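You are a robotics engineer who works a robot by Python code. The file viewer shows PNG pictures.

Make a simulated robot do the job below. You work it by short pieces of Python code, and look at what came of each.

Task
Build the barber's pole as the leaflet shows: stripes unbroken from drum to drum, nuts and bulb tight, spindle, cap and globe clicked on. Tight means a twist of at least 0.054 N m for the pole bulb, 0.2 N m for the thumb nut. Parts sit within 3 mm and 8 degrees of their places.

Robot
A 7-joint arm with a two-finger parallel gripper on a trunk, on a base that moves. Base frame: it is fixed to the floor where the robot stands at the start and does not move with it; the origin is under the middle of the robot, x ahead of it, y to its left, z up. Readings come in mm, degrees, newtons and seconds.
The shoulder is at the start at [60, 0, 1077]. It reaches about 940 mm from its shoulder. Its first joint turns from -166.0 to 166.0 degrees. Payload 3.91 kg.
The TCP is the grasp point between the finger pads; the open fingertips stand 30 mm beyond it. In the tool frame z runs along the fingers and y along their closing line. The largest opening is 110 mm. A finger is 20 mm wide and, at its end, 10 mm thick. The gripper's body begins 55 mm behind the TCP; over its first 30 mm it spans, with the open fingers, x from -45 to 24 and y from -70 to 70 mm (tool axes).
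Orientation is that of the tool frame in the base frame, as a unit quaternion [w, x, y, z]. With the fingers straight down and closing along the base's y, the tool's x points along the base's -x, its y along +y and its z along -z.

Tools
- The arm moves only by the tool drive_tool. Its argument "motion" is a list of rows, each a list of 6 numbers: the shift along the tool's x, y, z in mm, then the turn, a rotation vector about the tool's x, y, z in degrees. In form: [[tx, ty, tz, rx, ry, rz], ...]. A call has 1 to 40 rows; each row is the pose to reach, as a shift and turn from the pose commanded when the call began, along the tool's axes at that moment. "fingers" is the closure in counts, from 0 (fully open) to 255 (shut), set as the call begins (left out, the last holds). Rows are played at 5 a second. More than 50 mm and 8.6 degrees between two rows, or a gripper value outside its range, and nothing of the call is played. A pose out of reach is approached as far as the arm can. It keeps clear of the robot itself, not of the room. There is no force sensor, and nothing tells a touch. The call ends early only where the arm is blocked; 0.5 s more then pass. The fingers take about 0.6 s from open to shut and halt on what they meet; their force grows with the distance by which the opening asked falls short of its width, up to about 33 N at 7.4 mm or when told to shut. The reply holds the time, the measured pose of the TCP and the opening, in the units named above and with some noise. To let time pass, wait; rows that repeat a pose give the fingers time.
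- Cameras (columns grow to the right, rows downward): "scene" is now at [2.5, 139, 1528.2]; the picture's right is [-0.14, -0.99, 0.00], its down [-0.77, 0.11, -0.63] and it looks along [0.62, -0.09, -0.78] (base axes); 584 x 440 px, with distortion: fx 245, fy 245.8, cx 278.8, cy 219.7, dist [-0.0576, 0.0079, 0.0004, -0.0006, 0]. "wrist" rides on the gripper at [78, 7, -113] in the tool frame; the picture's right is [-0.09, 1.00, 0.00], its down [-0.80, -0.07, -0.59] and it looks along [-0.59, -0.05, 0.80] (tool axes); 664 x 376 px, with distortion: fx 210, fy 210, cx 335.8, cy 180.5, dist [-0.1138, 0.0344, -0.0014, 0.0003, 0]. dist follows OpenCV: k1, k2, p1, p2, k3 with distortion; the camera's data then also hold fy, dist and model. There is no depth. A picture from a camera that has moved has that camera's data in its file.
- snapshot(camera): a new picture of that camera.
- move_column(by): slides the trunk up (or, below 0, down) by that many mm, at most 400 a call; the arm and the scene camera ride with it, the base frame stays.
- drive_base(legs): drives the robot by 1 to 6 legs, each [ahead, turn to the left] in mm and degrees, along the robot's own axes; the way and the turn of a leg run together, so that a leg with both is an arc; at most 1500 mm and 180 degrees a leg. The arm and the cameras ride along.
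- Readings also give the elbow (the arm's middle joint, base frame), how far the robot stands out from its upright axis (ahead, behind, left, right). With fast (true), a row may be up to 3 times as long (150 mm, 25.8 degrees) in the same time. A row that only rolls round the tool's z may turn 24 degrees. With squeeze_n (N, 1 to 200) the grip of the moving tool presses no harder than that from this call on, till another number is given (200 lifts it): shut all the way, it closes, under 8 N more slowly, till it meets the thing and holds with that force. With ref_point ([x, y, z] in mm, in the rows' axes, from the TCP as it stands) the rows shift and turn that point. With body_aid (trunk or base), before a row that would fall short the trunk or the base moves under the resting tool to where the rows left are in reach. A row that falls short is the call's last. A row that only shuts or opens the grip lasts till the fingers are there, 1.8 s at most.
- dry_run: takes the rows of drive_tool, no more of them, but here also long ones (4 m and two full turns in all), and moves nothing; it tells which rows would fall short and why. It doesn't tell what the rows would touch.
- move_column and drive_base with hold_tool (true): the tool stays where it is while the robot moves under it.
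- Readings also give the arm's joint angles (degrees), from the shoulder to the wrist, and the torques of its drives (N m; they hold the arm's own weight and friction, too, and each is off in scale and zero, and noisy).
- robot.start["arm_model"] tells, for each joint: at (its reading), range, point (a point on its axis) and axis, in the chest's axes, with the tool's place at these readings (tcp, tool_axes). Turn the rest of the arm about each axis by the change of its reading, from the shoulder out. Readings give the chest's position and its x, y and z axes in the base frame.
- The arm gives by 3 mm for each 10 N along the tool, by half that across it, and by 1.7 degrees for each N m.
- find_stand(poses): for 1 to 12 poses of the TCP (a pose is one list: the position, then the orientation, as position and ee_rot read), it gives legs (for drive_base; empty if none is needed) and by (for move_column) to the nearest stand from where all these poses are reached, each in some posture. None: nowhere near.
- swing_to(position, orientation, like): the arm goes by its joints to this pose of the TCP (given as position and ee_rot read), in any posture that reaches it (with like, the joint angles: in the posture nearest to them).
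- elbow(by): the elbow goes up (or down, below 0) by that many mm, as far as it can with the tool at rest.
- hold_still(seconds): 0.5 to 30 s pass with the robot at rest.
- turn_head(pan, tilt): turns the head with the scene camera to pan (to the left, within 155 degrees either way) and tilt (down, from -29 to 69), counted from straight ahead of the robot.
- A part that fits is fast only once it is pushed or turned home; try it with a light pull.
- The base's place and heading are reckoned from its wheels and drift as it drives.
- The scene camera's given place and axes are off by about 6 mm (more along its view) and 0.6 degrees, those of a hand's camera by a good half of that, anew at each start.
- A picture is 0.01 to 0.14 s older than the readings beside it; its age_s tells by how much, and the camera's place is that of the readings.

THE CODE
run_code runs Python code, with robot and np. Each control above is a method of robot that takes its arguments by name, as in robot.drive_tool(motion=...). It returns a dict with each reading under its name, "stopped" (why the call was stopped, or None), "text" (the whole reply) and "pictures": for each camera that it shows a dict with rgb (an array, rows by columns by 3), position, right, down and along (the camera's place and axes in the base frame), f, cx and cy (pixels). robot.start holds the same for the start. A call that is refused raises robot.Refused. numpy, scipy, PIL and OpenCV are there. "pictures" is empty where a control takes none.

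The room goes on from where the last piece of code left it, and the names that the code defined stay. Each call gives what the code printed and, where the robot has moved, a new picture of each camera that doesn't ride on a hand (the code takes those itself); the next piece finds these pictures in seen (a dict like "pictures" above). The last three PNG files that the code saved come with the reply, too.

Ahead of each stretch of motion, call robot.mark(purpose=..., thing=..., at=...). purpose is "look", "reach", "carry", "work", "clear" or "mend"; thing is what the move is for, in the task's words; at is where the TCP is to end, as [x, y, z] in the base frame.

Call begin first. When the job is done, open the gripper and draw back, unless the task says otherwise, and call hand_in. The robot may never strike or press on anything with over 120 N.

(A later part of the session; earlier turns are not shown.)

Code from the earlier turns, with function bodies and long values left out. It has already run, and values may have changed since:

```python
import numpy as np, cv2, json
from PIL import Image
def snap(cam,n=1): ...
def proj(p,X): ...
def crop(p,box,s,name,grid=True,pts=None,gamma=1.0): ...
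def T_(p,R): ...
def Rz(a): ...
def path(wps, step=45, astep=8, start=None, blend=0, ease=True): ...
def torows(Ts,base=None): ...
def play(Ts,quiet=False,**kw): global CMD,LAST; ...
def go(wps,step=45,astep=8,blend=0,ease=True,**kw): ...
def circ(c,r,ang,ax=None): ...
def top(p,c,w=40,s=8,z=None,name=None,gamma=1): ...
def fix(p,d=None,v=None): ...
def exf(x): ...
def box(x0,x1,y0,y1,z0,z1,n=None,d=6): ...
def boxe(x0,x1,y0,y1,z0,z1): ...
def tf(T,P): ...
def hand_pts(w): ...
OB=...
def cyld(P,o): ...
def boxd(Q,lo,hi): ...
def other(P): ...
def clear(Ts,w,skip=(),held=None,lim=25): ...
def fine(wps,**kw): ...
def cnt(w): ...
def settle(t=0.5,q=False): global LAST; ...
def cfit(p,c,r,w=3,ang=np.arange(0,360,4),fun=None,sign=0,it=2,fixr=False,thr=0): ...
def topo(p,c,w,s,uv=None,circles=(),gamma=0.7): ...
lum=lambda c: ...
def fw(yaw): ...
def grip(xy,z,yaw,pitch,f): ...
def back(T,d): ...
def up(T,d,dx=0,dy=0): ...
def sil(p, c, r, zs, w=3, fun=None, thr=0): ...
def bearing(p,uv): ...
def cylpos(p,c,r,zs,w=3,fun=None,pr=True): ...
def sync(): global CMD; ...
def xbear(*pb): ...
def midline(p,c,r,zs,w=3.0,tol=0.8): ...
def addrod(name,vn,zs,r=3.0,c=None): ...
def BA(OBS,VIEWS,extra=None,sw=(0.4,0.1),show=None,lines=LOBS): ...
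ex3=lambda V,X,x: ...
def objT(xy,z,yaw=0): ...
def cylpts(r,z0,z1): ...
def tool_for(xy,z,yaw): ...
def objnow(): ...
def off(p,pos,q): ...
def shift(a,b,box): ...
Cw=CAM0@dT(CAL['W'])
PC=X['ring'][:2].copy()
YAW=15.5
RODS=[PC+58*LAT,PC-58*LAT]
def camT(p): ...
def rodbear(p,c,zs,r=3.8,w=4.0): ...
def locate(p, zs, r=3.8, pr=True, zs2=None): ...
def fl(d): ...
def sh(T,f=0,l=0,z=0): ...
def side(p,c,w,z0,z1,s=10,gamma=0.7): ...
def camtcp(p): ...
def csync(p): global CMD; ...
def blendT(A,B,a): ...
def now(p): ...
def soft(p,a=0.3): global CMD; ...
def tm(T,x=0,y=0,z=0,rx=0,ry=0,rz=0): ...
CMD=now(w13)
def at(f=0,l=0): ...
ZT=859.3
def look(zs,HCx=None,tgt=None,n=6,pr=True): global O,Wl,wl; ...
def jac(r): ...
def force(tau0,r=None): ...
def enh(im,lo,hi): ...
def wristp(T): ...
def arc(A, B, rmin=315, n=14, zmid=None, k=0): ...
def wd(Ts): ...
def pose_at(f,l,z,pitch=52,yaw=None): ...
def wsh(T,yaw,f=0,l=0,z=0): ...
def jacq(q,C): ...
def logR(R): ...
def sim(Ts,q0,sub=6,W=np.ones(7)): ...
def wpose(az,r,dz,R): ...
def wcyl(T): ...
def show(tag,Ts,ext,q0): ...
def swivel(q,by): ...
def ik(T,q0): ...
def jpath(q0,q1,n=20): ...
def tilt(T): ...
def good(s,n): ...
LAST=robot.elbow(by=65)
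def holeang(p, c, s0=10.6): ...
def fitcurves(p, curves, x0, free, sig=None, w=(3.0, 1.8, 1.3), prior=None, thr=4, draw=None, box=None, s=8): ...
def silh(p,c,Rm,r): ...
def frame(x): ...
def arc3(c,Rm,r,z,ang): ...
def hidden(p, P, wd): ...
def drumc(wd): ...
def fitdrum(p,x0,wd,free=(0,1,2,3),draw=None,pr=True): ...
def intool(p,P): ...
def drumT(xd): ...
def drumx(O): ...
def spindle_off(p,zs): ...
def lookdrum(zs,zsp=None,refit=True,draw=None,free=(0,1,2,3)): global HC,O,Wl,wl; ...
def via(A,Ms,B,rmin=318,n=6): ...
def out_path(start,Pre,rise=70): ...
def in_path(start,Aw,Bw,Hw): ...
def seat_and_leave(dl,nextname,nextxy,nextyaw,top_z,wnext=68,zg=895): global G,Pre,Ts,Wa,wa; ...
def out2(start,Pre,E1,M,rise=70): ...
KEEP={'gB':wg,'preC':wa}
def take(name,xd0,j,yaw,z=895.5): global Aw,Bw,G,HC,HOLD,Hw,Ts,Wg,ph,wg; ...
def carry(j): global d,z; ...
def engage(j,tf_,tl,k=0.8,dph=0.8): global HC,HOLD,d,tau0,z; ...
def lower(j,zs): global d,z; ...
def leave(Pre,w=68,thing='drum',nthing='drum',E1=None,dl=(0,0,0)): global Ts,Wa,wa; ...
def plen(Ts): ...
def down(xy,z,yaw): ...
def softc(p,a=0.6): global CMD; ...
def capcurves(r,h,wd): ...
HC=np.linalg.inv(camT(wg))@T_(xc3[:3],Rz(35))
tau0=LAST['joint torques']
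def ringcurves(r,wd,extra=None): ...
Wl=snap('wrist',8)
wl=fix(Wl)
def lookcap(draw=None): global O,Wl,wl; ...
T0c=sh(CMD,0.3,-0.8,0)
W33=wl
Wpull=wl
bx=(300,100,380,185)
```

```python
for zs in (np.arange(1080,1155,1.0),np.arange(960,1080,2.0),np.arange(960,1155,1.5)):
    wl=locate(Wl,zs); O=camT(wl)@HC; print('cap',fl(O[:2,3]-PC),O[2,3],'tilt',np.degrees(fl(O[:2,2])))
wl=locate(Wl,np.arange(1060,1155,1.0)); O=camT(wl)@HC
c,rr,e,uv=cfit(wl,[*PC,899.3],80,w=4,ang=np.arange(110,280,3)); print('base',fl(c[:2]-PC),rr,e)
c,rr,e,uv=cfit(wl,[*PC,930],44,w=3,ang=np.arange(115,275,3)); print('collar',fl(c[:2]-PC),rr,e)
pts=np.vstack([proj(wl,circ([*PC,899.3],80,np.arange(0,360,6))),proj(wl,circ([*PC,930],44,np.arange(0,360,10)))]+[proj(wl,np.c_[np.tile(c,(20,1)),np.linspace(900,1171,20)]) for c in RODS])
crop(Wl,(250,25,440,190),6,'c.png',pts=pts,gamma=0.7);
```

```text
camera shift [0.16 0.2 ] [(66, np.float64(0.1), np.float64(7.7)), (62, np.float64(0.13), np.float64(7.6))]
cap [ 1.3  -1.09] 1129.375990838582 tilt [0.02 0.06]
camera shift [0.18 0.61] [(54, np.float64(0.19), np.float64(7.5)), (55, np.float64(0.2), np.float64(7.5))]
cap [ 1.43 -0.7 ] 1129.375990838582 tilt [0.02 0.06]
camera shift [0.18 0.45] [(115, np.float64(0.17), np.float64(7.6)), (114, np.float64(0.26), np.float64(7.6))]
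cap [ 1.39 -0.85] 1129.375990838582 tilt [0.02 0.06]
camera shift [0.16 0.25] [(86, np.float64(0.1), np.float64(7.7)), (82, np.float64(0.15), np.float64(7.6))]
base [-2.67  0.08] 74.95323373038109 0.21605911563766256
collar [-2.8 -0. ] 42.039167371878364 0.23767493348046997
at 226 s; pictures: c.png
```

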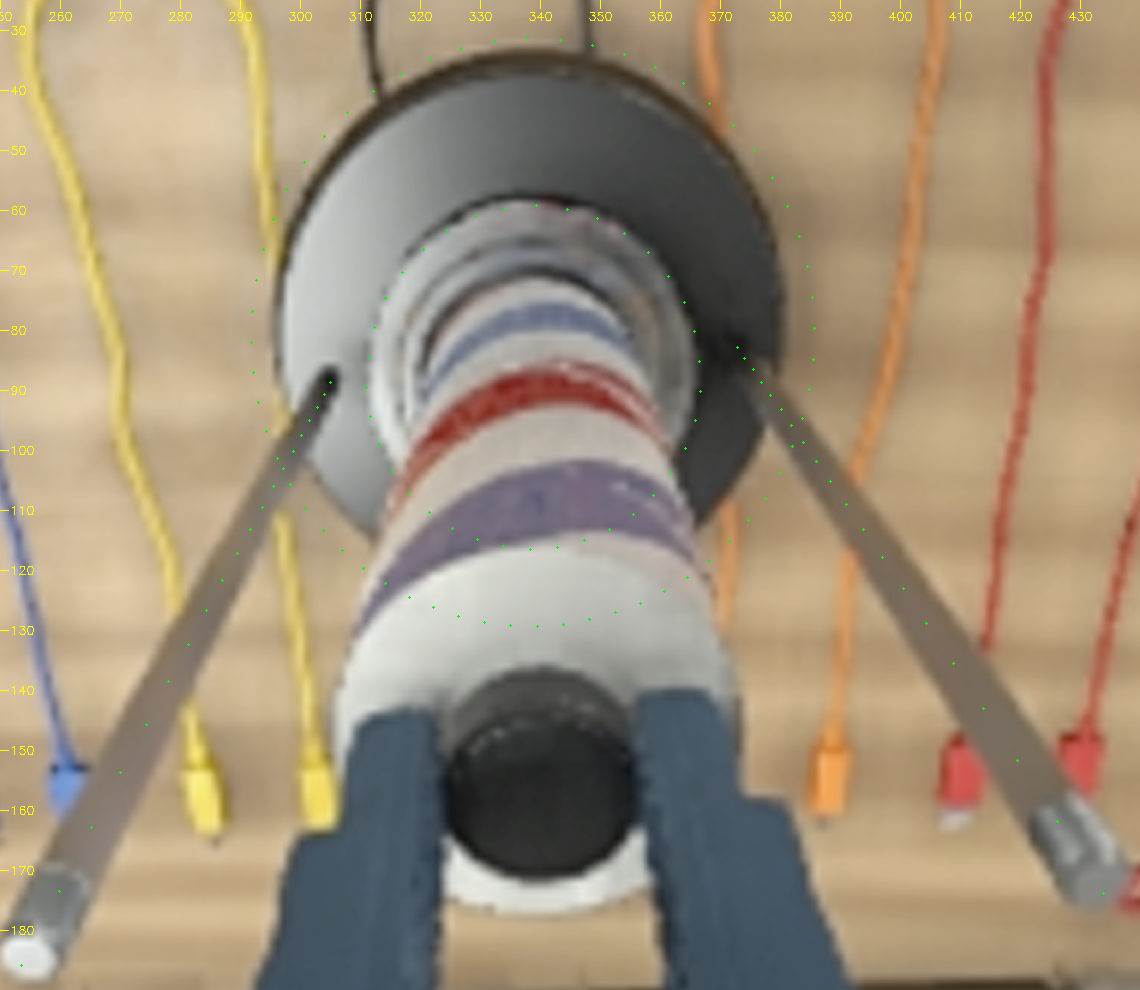

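```python
Ta=sh(CMD,-0.9,0.9,0)
r=play([sh(Ta,0,0,-dz) for dz in (1.5,4,5.8)],quiet=True); settle()
Wl=snap('wrist',8); wl=locate(Wl,np.arange(1040,1155,1.0)); O=camT(wl)@HC; print('cap',fl(O[:2,3]-PC),O[2,3],'tilt',np.degrees(fl(O[:2,2])),'force',force(tau0))
KEEP['capset']=wl
```

```text
t 227.4 pos [ 635.7 -462.6 1160.2] err [-1.72 -0.8   0.91] aerr [-0.33 -0.23 -0.18] grip 24.7 stopped None
  q [52.4, 23.3, -4.8, 94.0, 2.0, 62.3, -61.6] tau [-0.64, -16.37, 0.74, -7.09, -0.05, 0.0, 0.13] chest [210.7, -114.7, 1156.5] elbow [402.8, -223.6, 1490.7]
camera shift [1.03 1.34] [(106, np.float64(0.1), np.float64(7.6)), (104, np.float64(0.17), np.float64(7.6))]
cap [0.14 0.53] 1126.4056094580142 tilt [-0.2   0.27] force [ 0.24  0.62 -3.13]
at 227 s; pictures: scene
```

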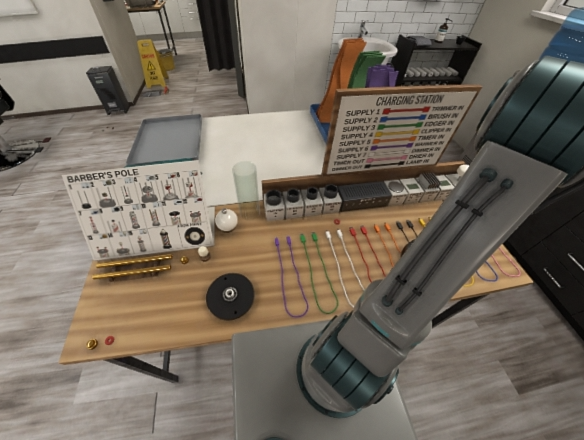

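```python
S=fix(snap('scene',8))
gc=np.array(OB['glass'][:2]); print(gc)
ims=[side(p,gc,70,840,1120,s=3,gamma=1.0) for p in (S,KEEP['preE'],KEEP['topE'])]
Image.fromarray(np.hstack(ims)).save('c.png')
crop(S,(205,150,290,245),10,'s.png',pts=np.vstack([proj(S,circ([*gc,z],38.5,np.arange(0,360,10))) for z in (ZT,1085)]));
```

```text
[818.09 165.66]
at 227 s; pictures: c.png, s.png
```

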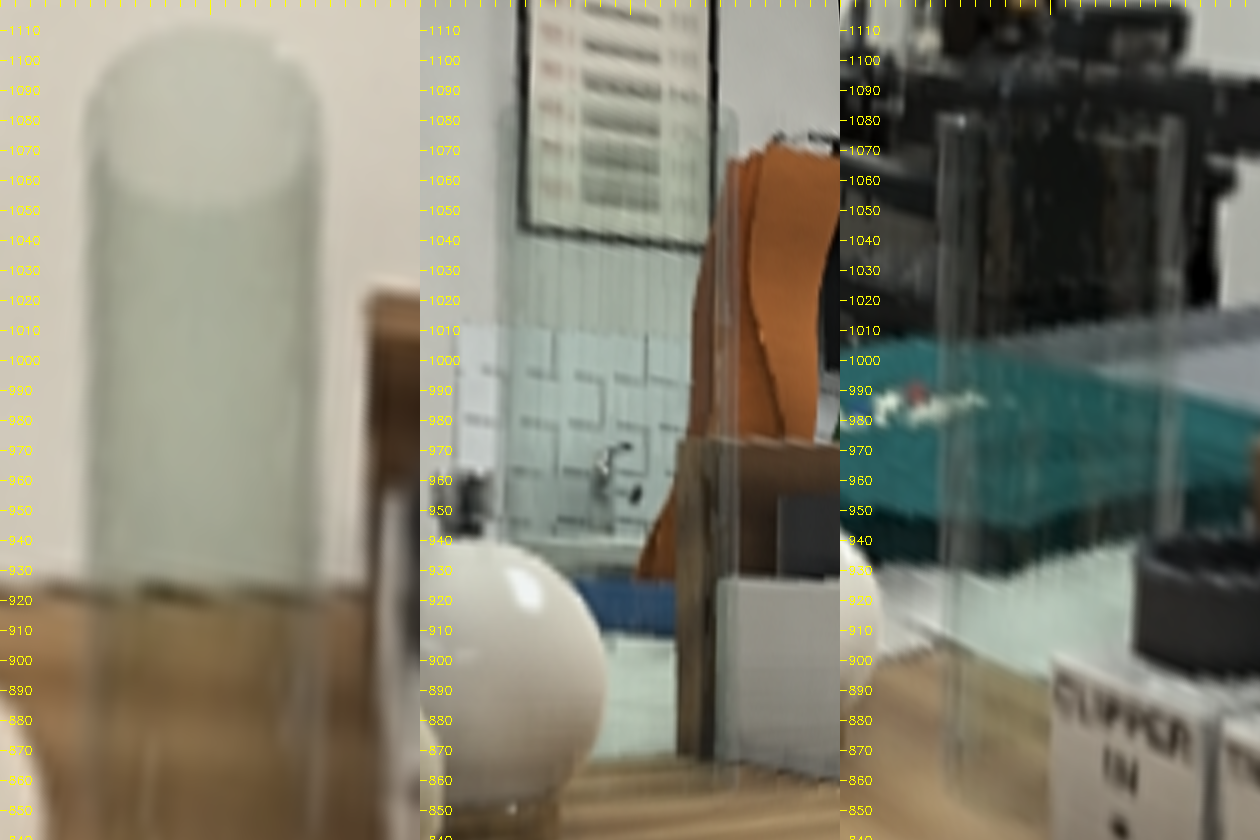

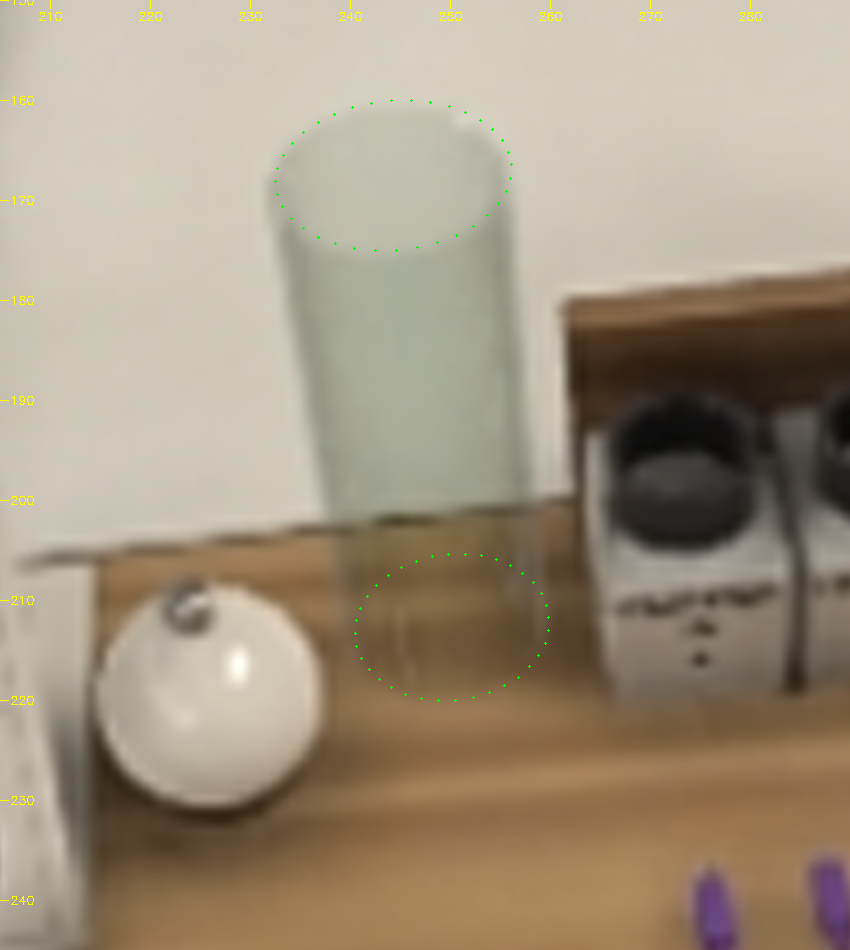

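```python
gc=np.array([823.5,168.]); OB['glass']=(*gc,40,ZT,1083); OB['spindle']=(PC[0],PC[1],12.5,935,1139.5)
q0=LAST['joint angles']; S0=CMD.copy()
G=down(gc,1063,35); Pre=up(G,68)
A1=up(S0,55)
Ts=path([A1,up(Pre,45,-25,-70),Pre],blend=40,start=S0)
dense=path(Ts,step=10,astep=2,start=S0,ease=False); wd(Ts)
c=clear(dense[:8],40,skip=('spindle',),lim=25); c=clear(dense[5:],100,skip=(),lim=25); s=show('out',Ts,path([G],start=Pre),q0)
clear(path([G],start=Pre,step=8),100,lim=30)
HOLD_=np.linalg.inv(G)@T_([*gc,ZT],Rz(35))
tfor=lambda xy,z,yaw: objT(xy,z,yaw)@np.linalg.inv(HOLD_)
yp=YAW-45
T_i=path([up(G,125,-8,2),tfor(at(-5,115),1186,yp+8),tfor(at(0,15),1184,yp),tfor(PC,1150,yp)],blend=35,start=G); wd(T_i)
show('in',T_i,path([tfor(PC,927,yp)],start=T_i[-1]),s[-1,:7])
clear(path(T_i,step=10,astep=2,start=G,ease=False),80,skip=('glass',),held=tf(HOLD_,cylpts(40,0,224)),lim=30)
clear(tfor(PC,927,yp),96,skip=('glass',),lim=30)
```

```text
wrist distance 516..641
clear 8 {('finger', 'rod1'): (7.0, 4), ('finger', 'rod2'): (20.6, 0), ('finger', 'drums'): (12.6, 0)}
clear 66 {('finger', 'rod1'): (14.2, 0), ('finger', 'rod2'): (19.7, 0), ('finger', 'glass'): (20.6, 65)}
out L 682 end [ -5.  41.  15.  70. -11.  70.  -3.] ext [  -6.   45.   15.   75.  -12.   62.   -2.  547.   -4. 1401.] j2 13..45 j4max 103 err 0.1
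clear 10 {('finger', 'glass'): (10.0, 2)}
wrist distance 552..659
in L 819 end [ 45.  21. -17.  66.   6.  94. -19.] ext [  45.   26.  -16.   96.    8.   59.  -22.  432. -218. 1482.] j2 2..43 j4max 96 err 0.1
clear 85 {('held', 'globe'): (20.9, 9), ('held', 'table'): (9.9, 0), ('held', 'station'): (6.6, 0), ('held', 'rod1'): (0.6, 81), ('held', 'rod2'): (14.5, 84), ('held', 'spindle'): (29.4, 84), ('held', 'drums'): (26.6, 84)}
clear 1 {('finger', 'rod1'): (27.8, 0), ('finger', 'rod2'): (27.8, 0), ('finger', 'drums'): (20.5, 0), ('body', 'rod1'): (20.4, 0), ('body', 'rod2'): (15.7, 0)}
at 227 s; pictures: none, as the robot has not moved
```

```python
A1=up(S0,58)
T1=[S0.copy()]+path([A1],start=S0,step=30)
T2=path([up(A1,8,5,60),up(Pre,35,-20,-60),Pre],blend=35,start=A1)
c=clear(path(T2,step=10,astep=2,start=A1,ease=False),100,lim=25); assert all(v[0]>12 for v in c.values())
robot.mark(purpose='clear',thing='cap',at=[float(v) for v in A1[:3,3]])
play(T1,quiet=True,fingers=cnt(42))
Wt=snap('wrist',6); KEEP['capdone']=fix(Wt)
robot.mark(purpose='reach',thing='glass tube',at=[float(v) for v in G[:3,3]])
r=play(T2,fingers=cnt(102)); Wa=snap('wrist',10); wa=fix(Wa); KEEP['preglass']=wa
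Image.fromarray(Wa['rgb']).resize((1328,752)).save('w.png'); print(camtcp(wa)[:3,3]-CMD[:3,3])
top(wa,[*gc,1083],60,7,name='c.png',gamma=1.0)
wt=locate(Wt,np.arange(1040,1155,1.0))
xr_,n,e=fitcurves(wt,ringcurves(27.5,42),[*PC,1126.0,0,0,0,27.35],(0,1),draw='d.png',s=10); print('drum top',fl(xr_[:2]-PC),n,e)
xc4,n4,e4=fitcurves(wt,capcurves(12.5,13,42),[*PC,1126.3,0,0,0,12.51,12.25],(0,1)); print('cap',fl(xc4[:2]-PC),n4,e4)
```

```text
clear 67 {('finger', 'rod1'): (18.4, 0), ('finger', 'rod2'): (19.4, 0), ('finger', 'glass'): (20.6, 66)}
t 232.6 pos [ 821.9  168.5 1130.7] err [-1.6  0.5 -0.3] aerr [ 0.11  0.03 -0.2 ] grip 102.0 stopped None
  q [-6.1, 40.6, 14.4, 70.6, -9.7, 69.8, -2.7] tau [0.21, -23.48, 2.54, -8.0, 0.07, -0.15, 0.06] chest [210.9, -114.6, 1156.5] elbow [528.1, -12.5, 1421.3]
[-3.33 -0.64 -0.63]
camera shift [0.87 0.3 ] [(109, np.float64(0.16), np.float64(7.5)), (110, np.float64(0.14), np.float64(7.5))]
drum top [-0.74  0.64] 117 0.11207824709723355
cap [-0.22  0.97] 96 0.19629980755977408
at 233 s; pictures: scene, w.png, c.png, d.png
```

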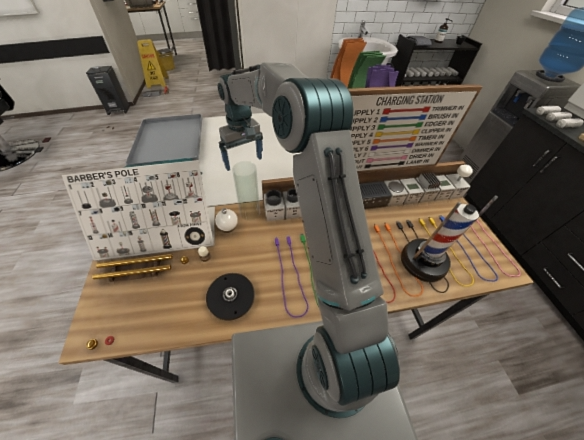

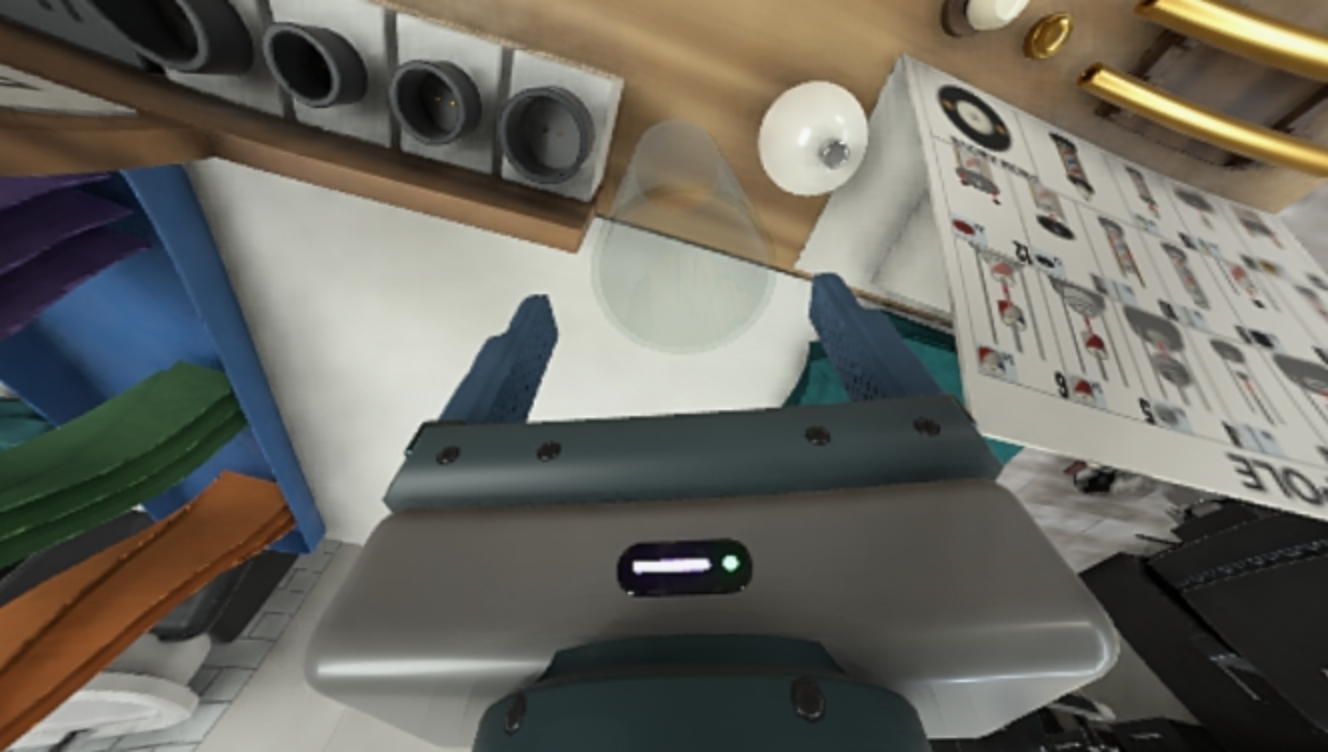

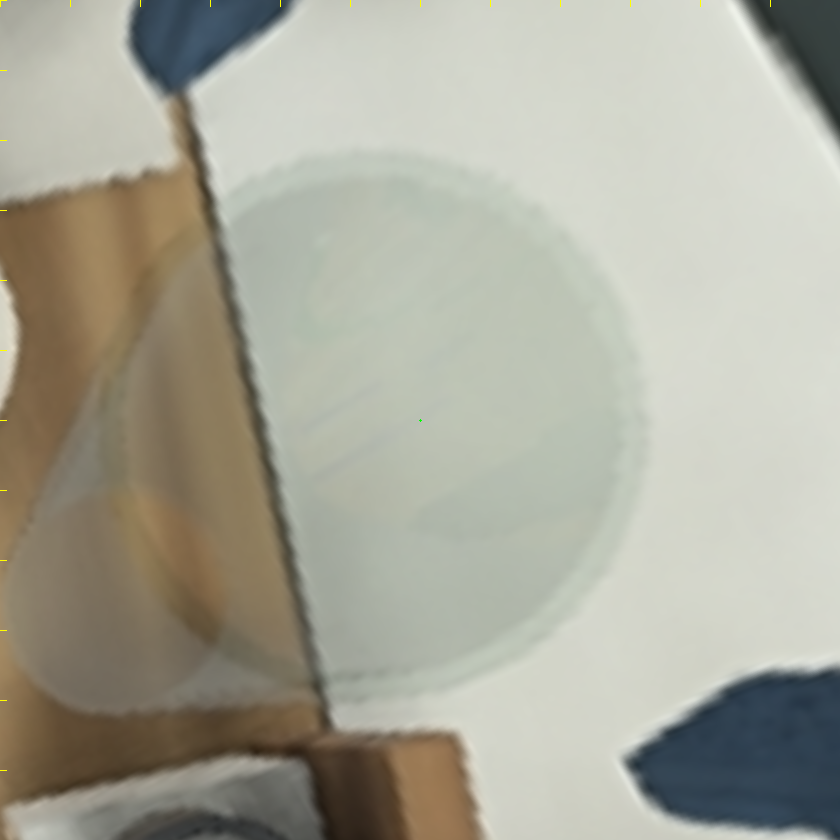

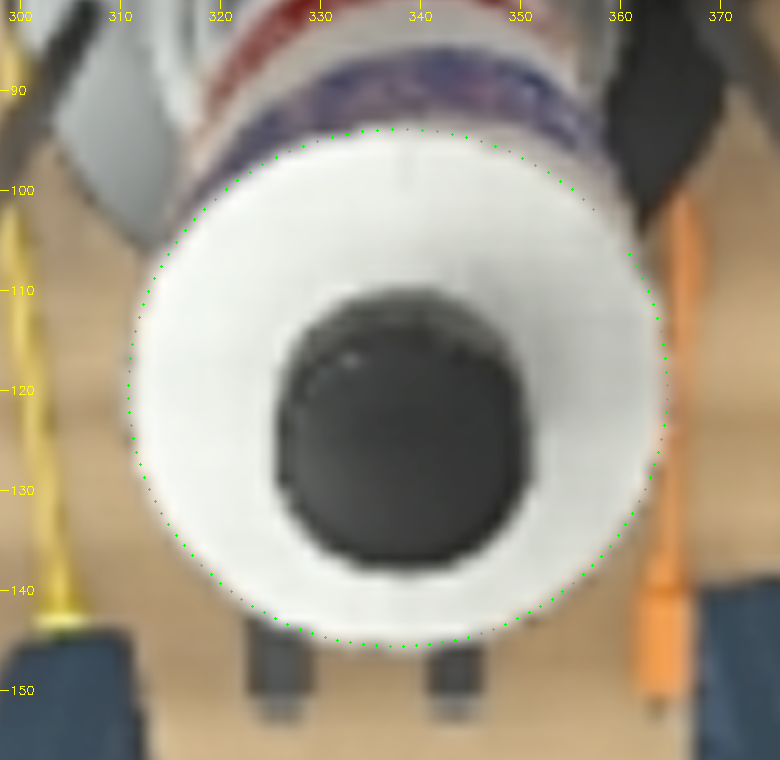

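```python
def tubecurves(wd,foot=True,sides=True,inner=False):
  def curves(x,p,xr):
    c,Rm=frame(x); r,h=x[6],x[7]; xm=x if xr is None else xr; a0,ha,dz=silh(p,*frame(xm),xm[6]); a1,h1,_=silh(p,c,Rm,r); out=[]
    an=np.linspace(ha+3,357-ha,90)+a0; out.append((*arc3(c,Rm,r,h,an),np.ones(90,bool)))
    if foot:
        an=np.linspace(-ha+3,ha-3,30)+a0; out.append((*arc3(c,Rm,r,0,an),np.ones(30,bool)))
    if sides:
      for sg in(-1,1):
        zz=np.linspace(4,h-10,40); P,_=arc3(c,Rm,r,zz,np.full(40,a1+sg*h1)); out.append((P,np.tile(Rm[:,2],(40,1)),np.ones(40,bool)))
    if xr is None: out=[(P,T,m&~hidden(p,P,wd)) for P,T,m in out]
    return out
  return curves
xg,n,e=fitcurves(wa,tubecurves(102),[817,167,ZT,0,0,0,39.5,224],(0,1,6,7),w=(2.0,1.3,1.0),thr=1.5,draw='d.png',s=7); print(xg,n,e)
for hh in (222,224,226):
    x_,n,e=fitcurves(wa,tubecurves(102),[*xg[:7],hh],(0,1,6),w=(1.3,1.0),thr=1.5); print(x_,n,e)
```

```text
[817.22 167.51 859.3    0.     0.     0.    38.99 223.64] 179 0.2064090955872145
[817.79 167.91 859.3    0.     0.     0.    39.43 222.  ] 182 0.2299940603465132
[817.09 167.42 859.3    0.     0.     0.    38.89 224.  ] 179 0.20255215789418438
[816.42 166.91 859.3    0.     0.     0.    38.35 226.  ] 179 0.25500697476764356
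at 233 s; pictures: d.png
```

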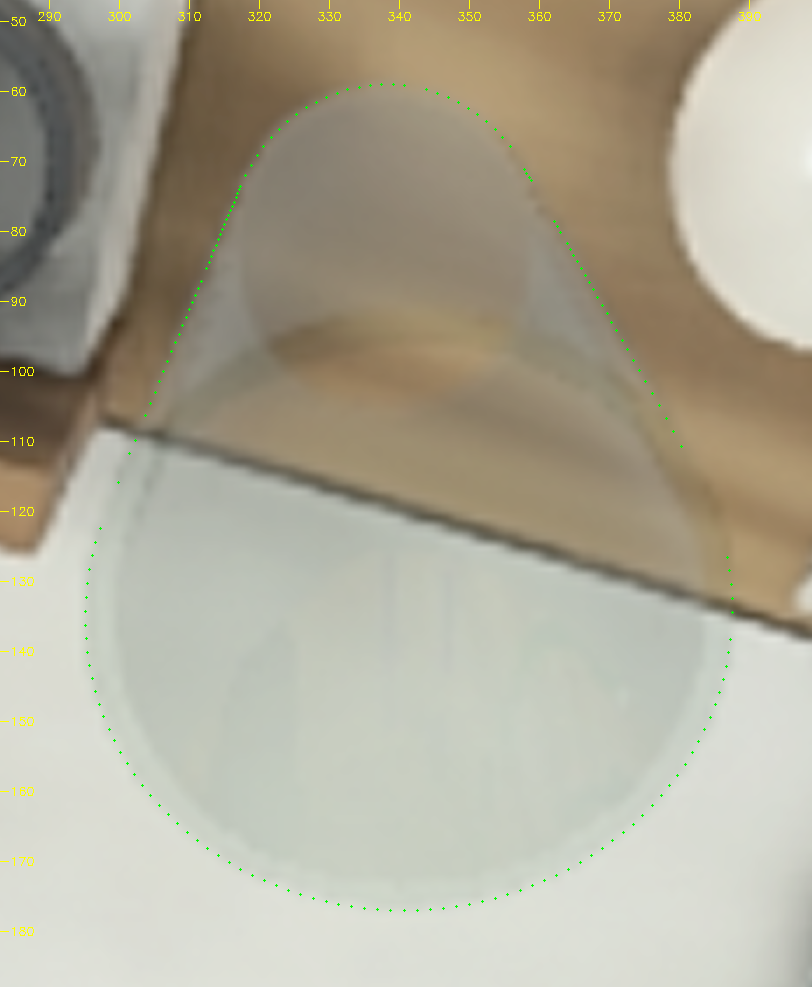

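```python
softc(wa,0.75); gc=xg[:2].copy(); OB['glass']=(*gc,39,ZT,1083)
G=down(gc,1061,35)
r=go([up(G,50),G],step=25,quiet=True); 
Wg=snap('wrist',10); wg=fix(Wg); print(camtcp(wg)[:3,3]-G[:3,3])
xg2,n,e=fitcurves(wg,tubecurves(102),xg,(0,1,6,7),w=(3,2.0,1.3,1.0),thr=1.5,draw='d.png',s=5); print(xg2,n,e,intool(wg,np.r_[xg2[:2],1061]))
Image.fromarray(Wg['rgb']).resize((1328,752)).save('w.png')
```

```text
[2.37 2.13 1.95]
[819.68 168.52 859.3    0.     0.     0.    39.72 221.12] 122 0.30170775018327955 [ 0.56 -0.98  1.94]
at 234 s; pictures: scene, d.png, w.png
```

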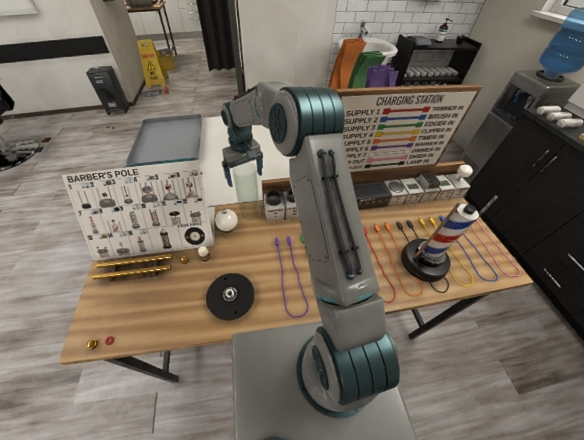

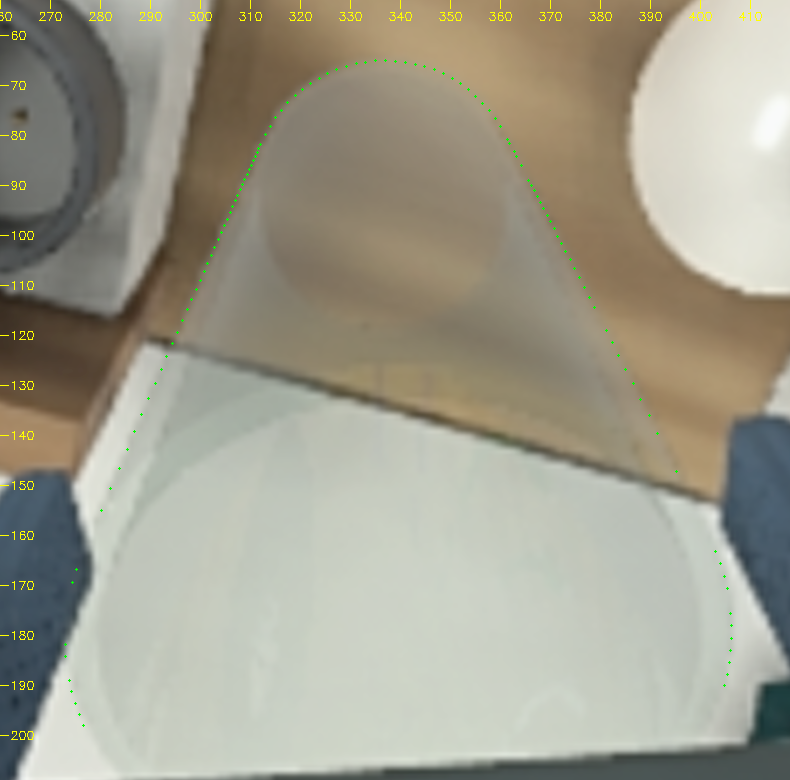

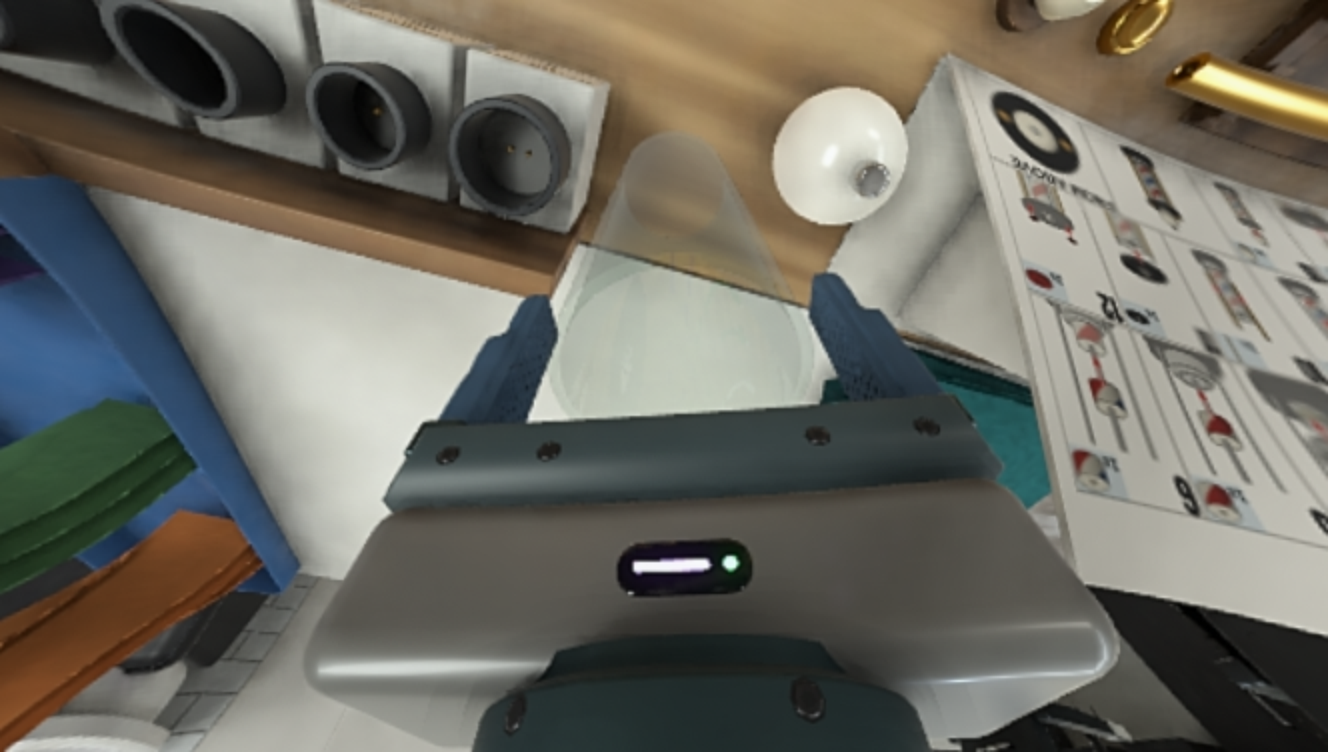

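```python
softc(wg,0.5)
play([tm(CMD,y=-0.7)]*2,fingers=255,squeeze_n=22,quiet=True); settle()
Wg=snap('wrist',12); wg=fix(Wg); KEEP['gglass']=wg
def tubecurves2(wd):
  base=tubecurves(wd)
  def curves(x,p,xr):
    out=base(x,p,xr); c,Rm=frame(x)
    P,T=arc3(c,Rm,x[6]-3.0,x[7],np.arange(0,360,3.)); m=np.ones(len(P),bool)
    if xr is None: m&=~hidden(p,P,wd)
    return out+[(P,T,m)]
  return curves
x0=xg2.copy(); x0[6:]=39.2,223
xg3,n,e=fitcurves(wg,tubecurves(79),x0,(0,1),w=(2.0,1.3,1.0),thr=1.5,draw='d.png',s=5,box=(260,55,420,215)); print(xg3,n,e,intool(wg,np.r_[xg3[:2],1061]),intool(wg,xg3[:3]))
xg4,n,e=fitcurves(wg,tubecurves2(79),xg3,(0,1,6,7),w=(1.5,1.0),thr=1.5); print(xg4,n,e,intool(wg,np.r_[xg4[:2],1061]))
```

```text
t 236.0 pos [ 819.1  169.3 1064.1] err [0.3  1.3  2.13] aerr [ 0.    0.08 -0.06] grip 81.9 stopped None
  q [-6.5, 44.1, 13.5, 75.9, -10.5, 61.1, -1.9] tau [-0.26, -25.11, 2.6, -8.7, -0.03, -0.05, 0.12] chest [211.1, -114.5, 1156.4] elbow [543.7, -2.0, 1403.9]
[819.15 168.28 859.3    0.     0.     0.    39.2  223.  ] 114 0.21406294556942887 [ 0.97 -0.05  2.98] [  1.48  -0.55 204.68]
[819.21 168.44 859.3    0.     0.     0.    39.16 223.1 ] 158 0.2476126067345496 [0.82 0.05 2.98]
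at 236 s; pictures: scene, d.png
```

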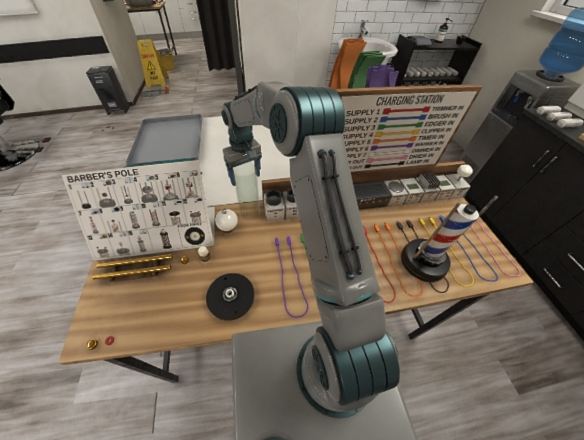

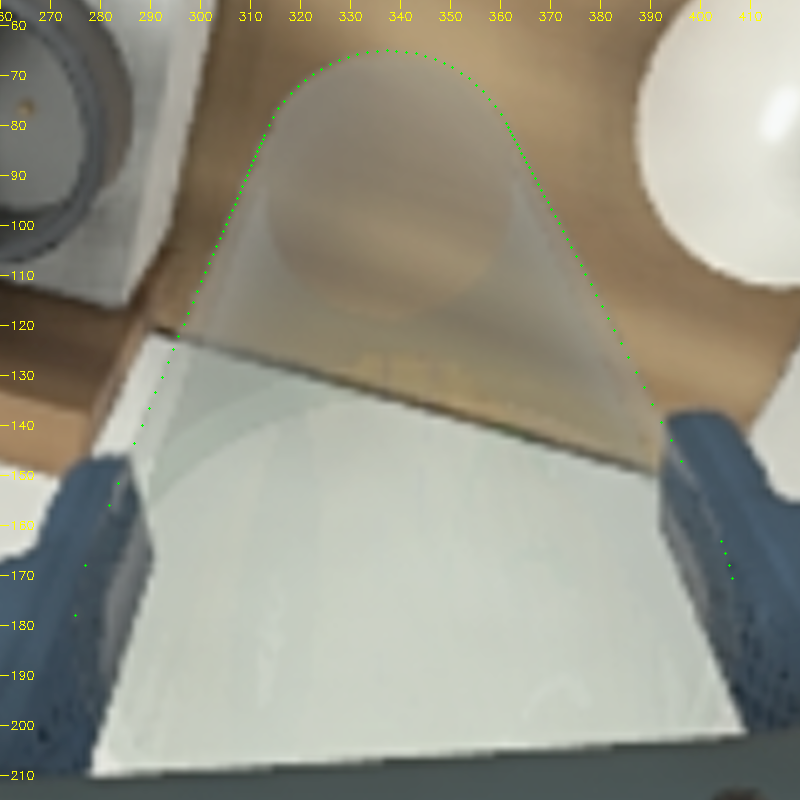

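```python
settle(0.6)
print({k:v for k,v in LAST.items() if k not in('pictures','text')}); print(LAST['text'][:600])
Wg=snap('wrist',12); wg=fix(Wg)
xg4,n,e=fitcurves(wg,tubecurves2(82),xg4,(0,1),w=(1.5,1.0),thr=1.5); print(xg4,n,e,intool(wg,np.r_[xg4[:2],1061]))
crop(Wg,(255,120,425,215),7,'c.png',gamma=0.8);
```

```text
t 236.6 pos [ 819.1  169.3 1064.1] err [0.3  1.3  2.13] aerr [ 0.    0.08 -0.06] grip 81.9 stopped None
  q [-6.5, 44.1, 13.5, 75.9, -10.5, 61.1, -1.9] tau [-0.21, -25.17, 2.67, -8.6, -0.04, -0.09, 0.11] chest [211.1, -114.5, 1156.4] elbow [543.7, -2.0, 1403.9]
{'stopped': None, 't': 236.6, 'position': [819.1, 169.3, 1064.1], 'ee_rot': [0.0, -0.299, 0.954, 0.001], 'grip_width': 81.9, 'joint angles': [-6.5, 44.1, 13.5, 75.9, -10.5, 61.1, -1.9], 'joint torques': [-0.21, -25.17, 2.67, -8.6, -0.04, -0.09, 0.11], 'elbow': [543.7, -2.0, 1403.9], 'trunk travel left (down, up)': [-602.0, 8.0], 'robot x, y, heading': [208.9, -114.1, 11.6], 'stands out': [707.0, 254.0, 258.0, 258.0], 'chest position': [211.1, -114.5, 1156.4], 'chest axes': [[0.9796, 0.2009, -0.0003], [-0.2009, 0.9796, -0.0002], [0.0002, 0.0002, 1.0]], 'head pan, tilt': [-8.0, 51.0]}
t: 236.6
position: [819.1, 169.3, 1064.1]
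ee_rot: [0.0, -0.299, 0.954, 0.001]
grip_width: 81.9
joint angles: [-6.5, 44.1, 13.5, 75.9, -10.5, 61.1, -1.9]
joint torques: [-0.21, -25.17, 2.67, -8.6, -0.04, -0.09, 0.11]
elbow: [543.7, -2.0, 1403.9]
trunk travel left (down, up): [-602.0, 8.0]
robot x, y, heading: [208.9, -114.1, 11.6]
stands out: [707.0, 254.0, 258.0, 258.0]
chest position: [211.1, -114.5, 1156.4]
chest axes: [[0.9796, 0.2009, -0.0003], [-0.2009, 0.9796, -0.0002], [0.0002, 0.0002, 1.0]]
head pan, tilt: [-8.0, 51.0]
[819.24 168.44 859.3    0.     0.     0.    39.16 223.1 ] 169 0.23582626063231416 [0.81 0.03 2.98]
at 237 s; pictures: scene, c.png
```

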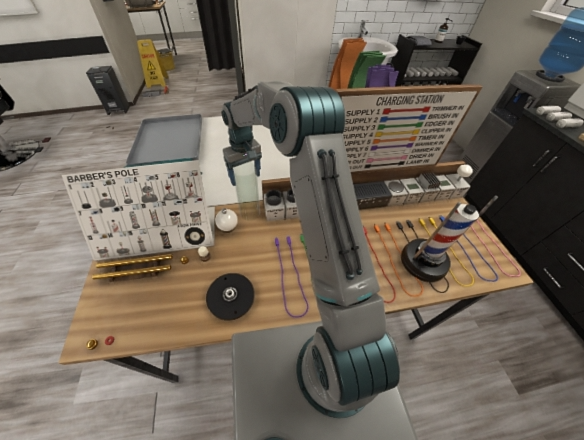

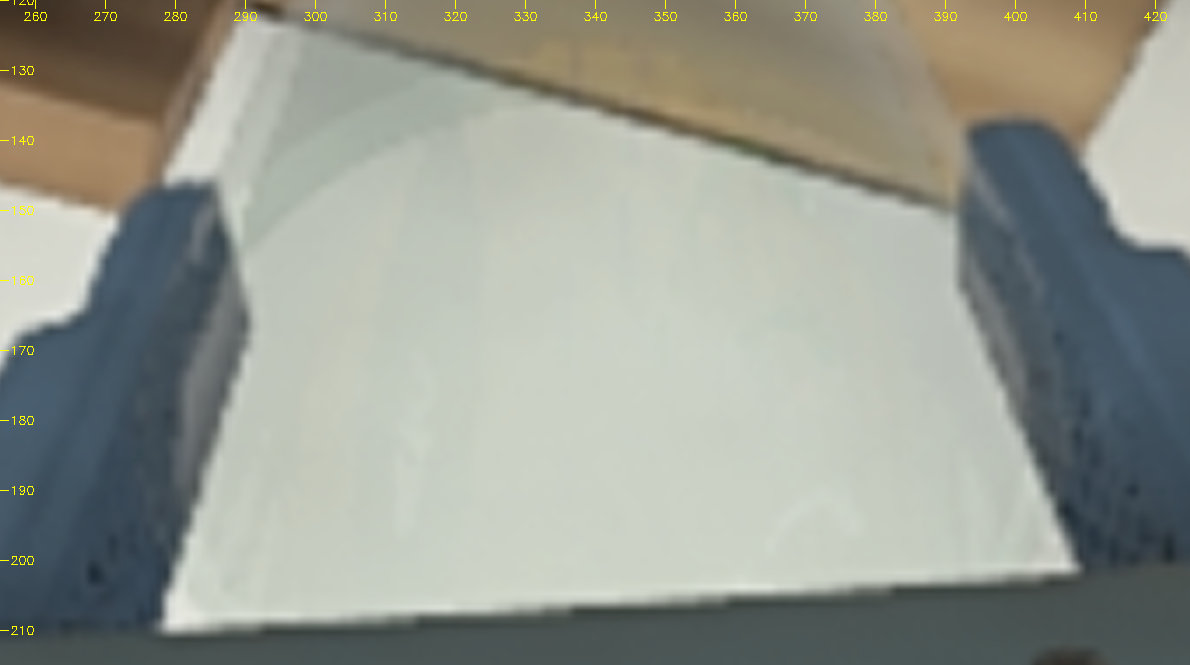

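```python
wg=fix(Wg); HC=np.linalg.inv(camT(wg))@T_(xg4[:3],Rz(35)); HOLD=Cw@HC; print(np.round(HOLD,3)); OB.pop('glass',None)
softc(wg,0.4); tauG=LAST['joint torques']
yp=YAW-45; SC=at(-0.5,0.8)
Hg=tool_for(SC,1152,yp)
Ts=path([up(CMD,20,-1,1),up(CMD,130,-10,3),tool_for(at(0,135),1192,yp+8),tool_for(at(0,4),1192,yp),Hg],blend=18)
dense=path(Ts,step=10,astep=2,ease=False); wd(Ts)
c=clear(dense,82,held=tf(HOLD,cylpts(41,0,224)),lim=30); s=show('in',Ts,path([tool_for(SC,927,yp)],start=Hg),LAST['joint angles']); tx=robot.dry_run(motion=torows(Ts))['text']; print(tx)
for T in Ts[-8:]: print(np.round(fl((T@HOLD)[:2,3]-PC)),np.round((T@HOLD)[2,3]))
```

```text
[[ -1.     0.01  -0.     1.32]
 [  0.01   1.     0.    -0.47]
 [  0.     0.    -1.   204.68]
 [  0.     0.     0.     1.  ]]
wrist distance 553..665
clear 87 {('held', 'globe'): (14.1, 9), ('held', 'table'): (8.6, 0), ('held', 'station'): (6.7, 0), ('held', 'rod1'): (7.1, 83), ('held', 'rod2'): (14.2, 86), ('held', 'drums'): (28.4, 86)}
in L 838 end [ 44.  22. -19.  65.   7.  94. -20.] ext [  43.   26.  -17.   96.    9.   59.  -22.  434. -215. 1482.] j2 1..43 j4max 96 err 0.1
every row is in reach
[ 66. 220.] 1152.0
[ 40. 187.] 1167.0
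[ 15. 154.] 1183.0
[ -0. 116.] 1192.0
[-0. 72.] 1192.0
[-0. 28.] 1192.0
[-0.  2.] 1165.0
[-1.  1.] 1152.0
at 237 s; pictures: scene
```

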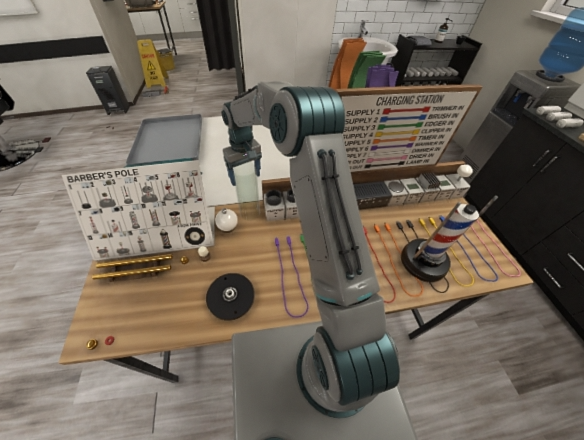

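```python
Top=tool_for(at(-0.5,3),1190,yp)
Ts=path([up(CMD,20,-1,1),up(CMD,135,-6,2),tool_for(at(0,135),1193,yp+8),Top],blend=18)+[tool_for(SC,z,yp) for z in (1180,1163,1152)]
dense=path(Ts,step=10,astep=2,ease=False)
c=clear(dense,82,held=tf(HOLD,cylpts(41,0,224)),lim=30); assert all(v[0]>6 for v in c.values())
robot.mark(purpose='carry',thing='glass tube',at=[float(v) for v in tool_for(SC,927,yp)[:3,3]])
r=play(Ts,quiet=True); settle(); tau0=LAST['joint torques']
Wl=snap('wrist',12); wl=fix(Wl); O=camT(wl)@HC; print('glass by grip',fl(O[:2,3]-PC),O[2,3],'tilt',np.degrees(fl(O[:2,2])))
Image.fromarray(Wl['rgb']).resize((1328,752)).save('w.png')
pts=np.vstack([proj(wl,tf(O,circ([0,0,0],39.2,np.arange(0,360,6)))),proj(wl,circ([*SC,1126],27.4,np.arange(0,360,8)))]+[proj(wl,np.c_[np.tile(c,(20,1)),np.linspace(900,1171,20)]) for c in RODS])
crop(Wl,(280,35,400,140),9,'c.png',pts=pts,gamma=0.9);
```

```text
clear 88 {('held', 'globe'): (16.7, 9), ('held', 'table'): (8.7, 0), ('held', 'station'): (6.6, 0), ('held', 'rod1'): (12.6, 86), ('held', 'rod2'): (14.2, 86), ('held', 'drums'): (28.4, 87)}
t 242.3 pos [ 640.  -466.9 1356.6] err [ 2.85 -3.53 -0.08] aerr [0.03 0.06 0.04] grip 81.9 stopped None
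  q [45.5, 22.0, -16.8, 63.9, 6.4, 94.8, -19.3] tau [-0.24, -18.65, -0.16, -9.09, -0.04, -0.02, 0.11] chest [210.6, -113.8, 1154.5] elbow [410.0, -209.3, 1494.2]
glass by grip [ 1.91 -2.76] 1152.5258624653407 tilt [-0.04  0.09]
at 242 s; pictures: scene, w.png, c.png
```

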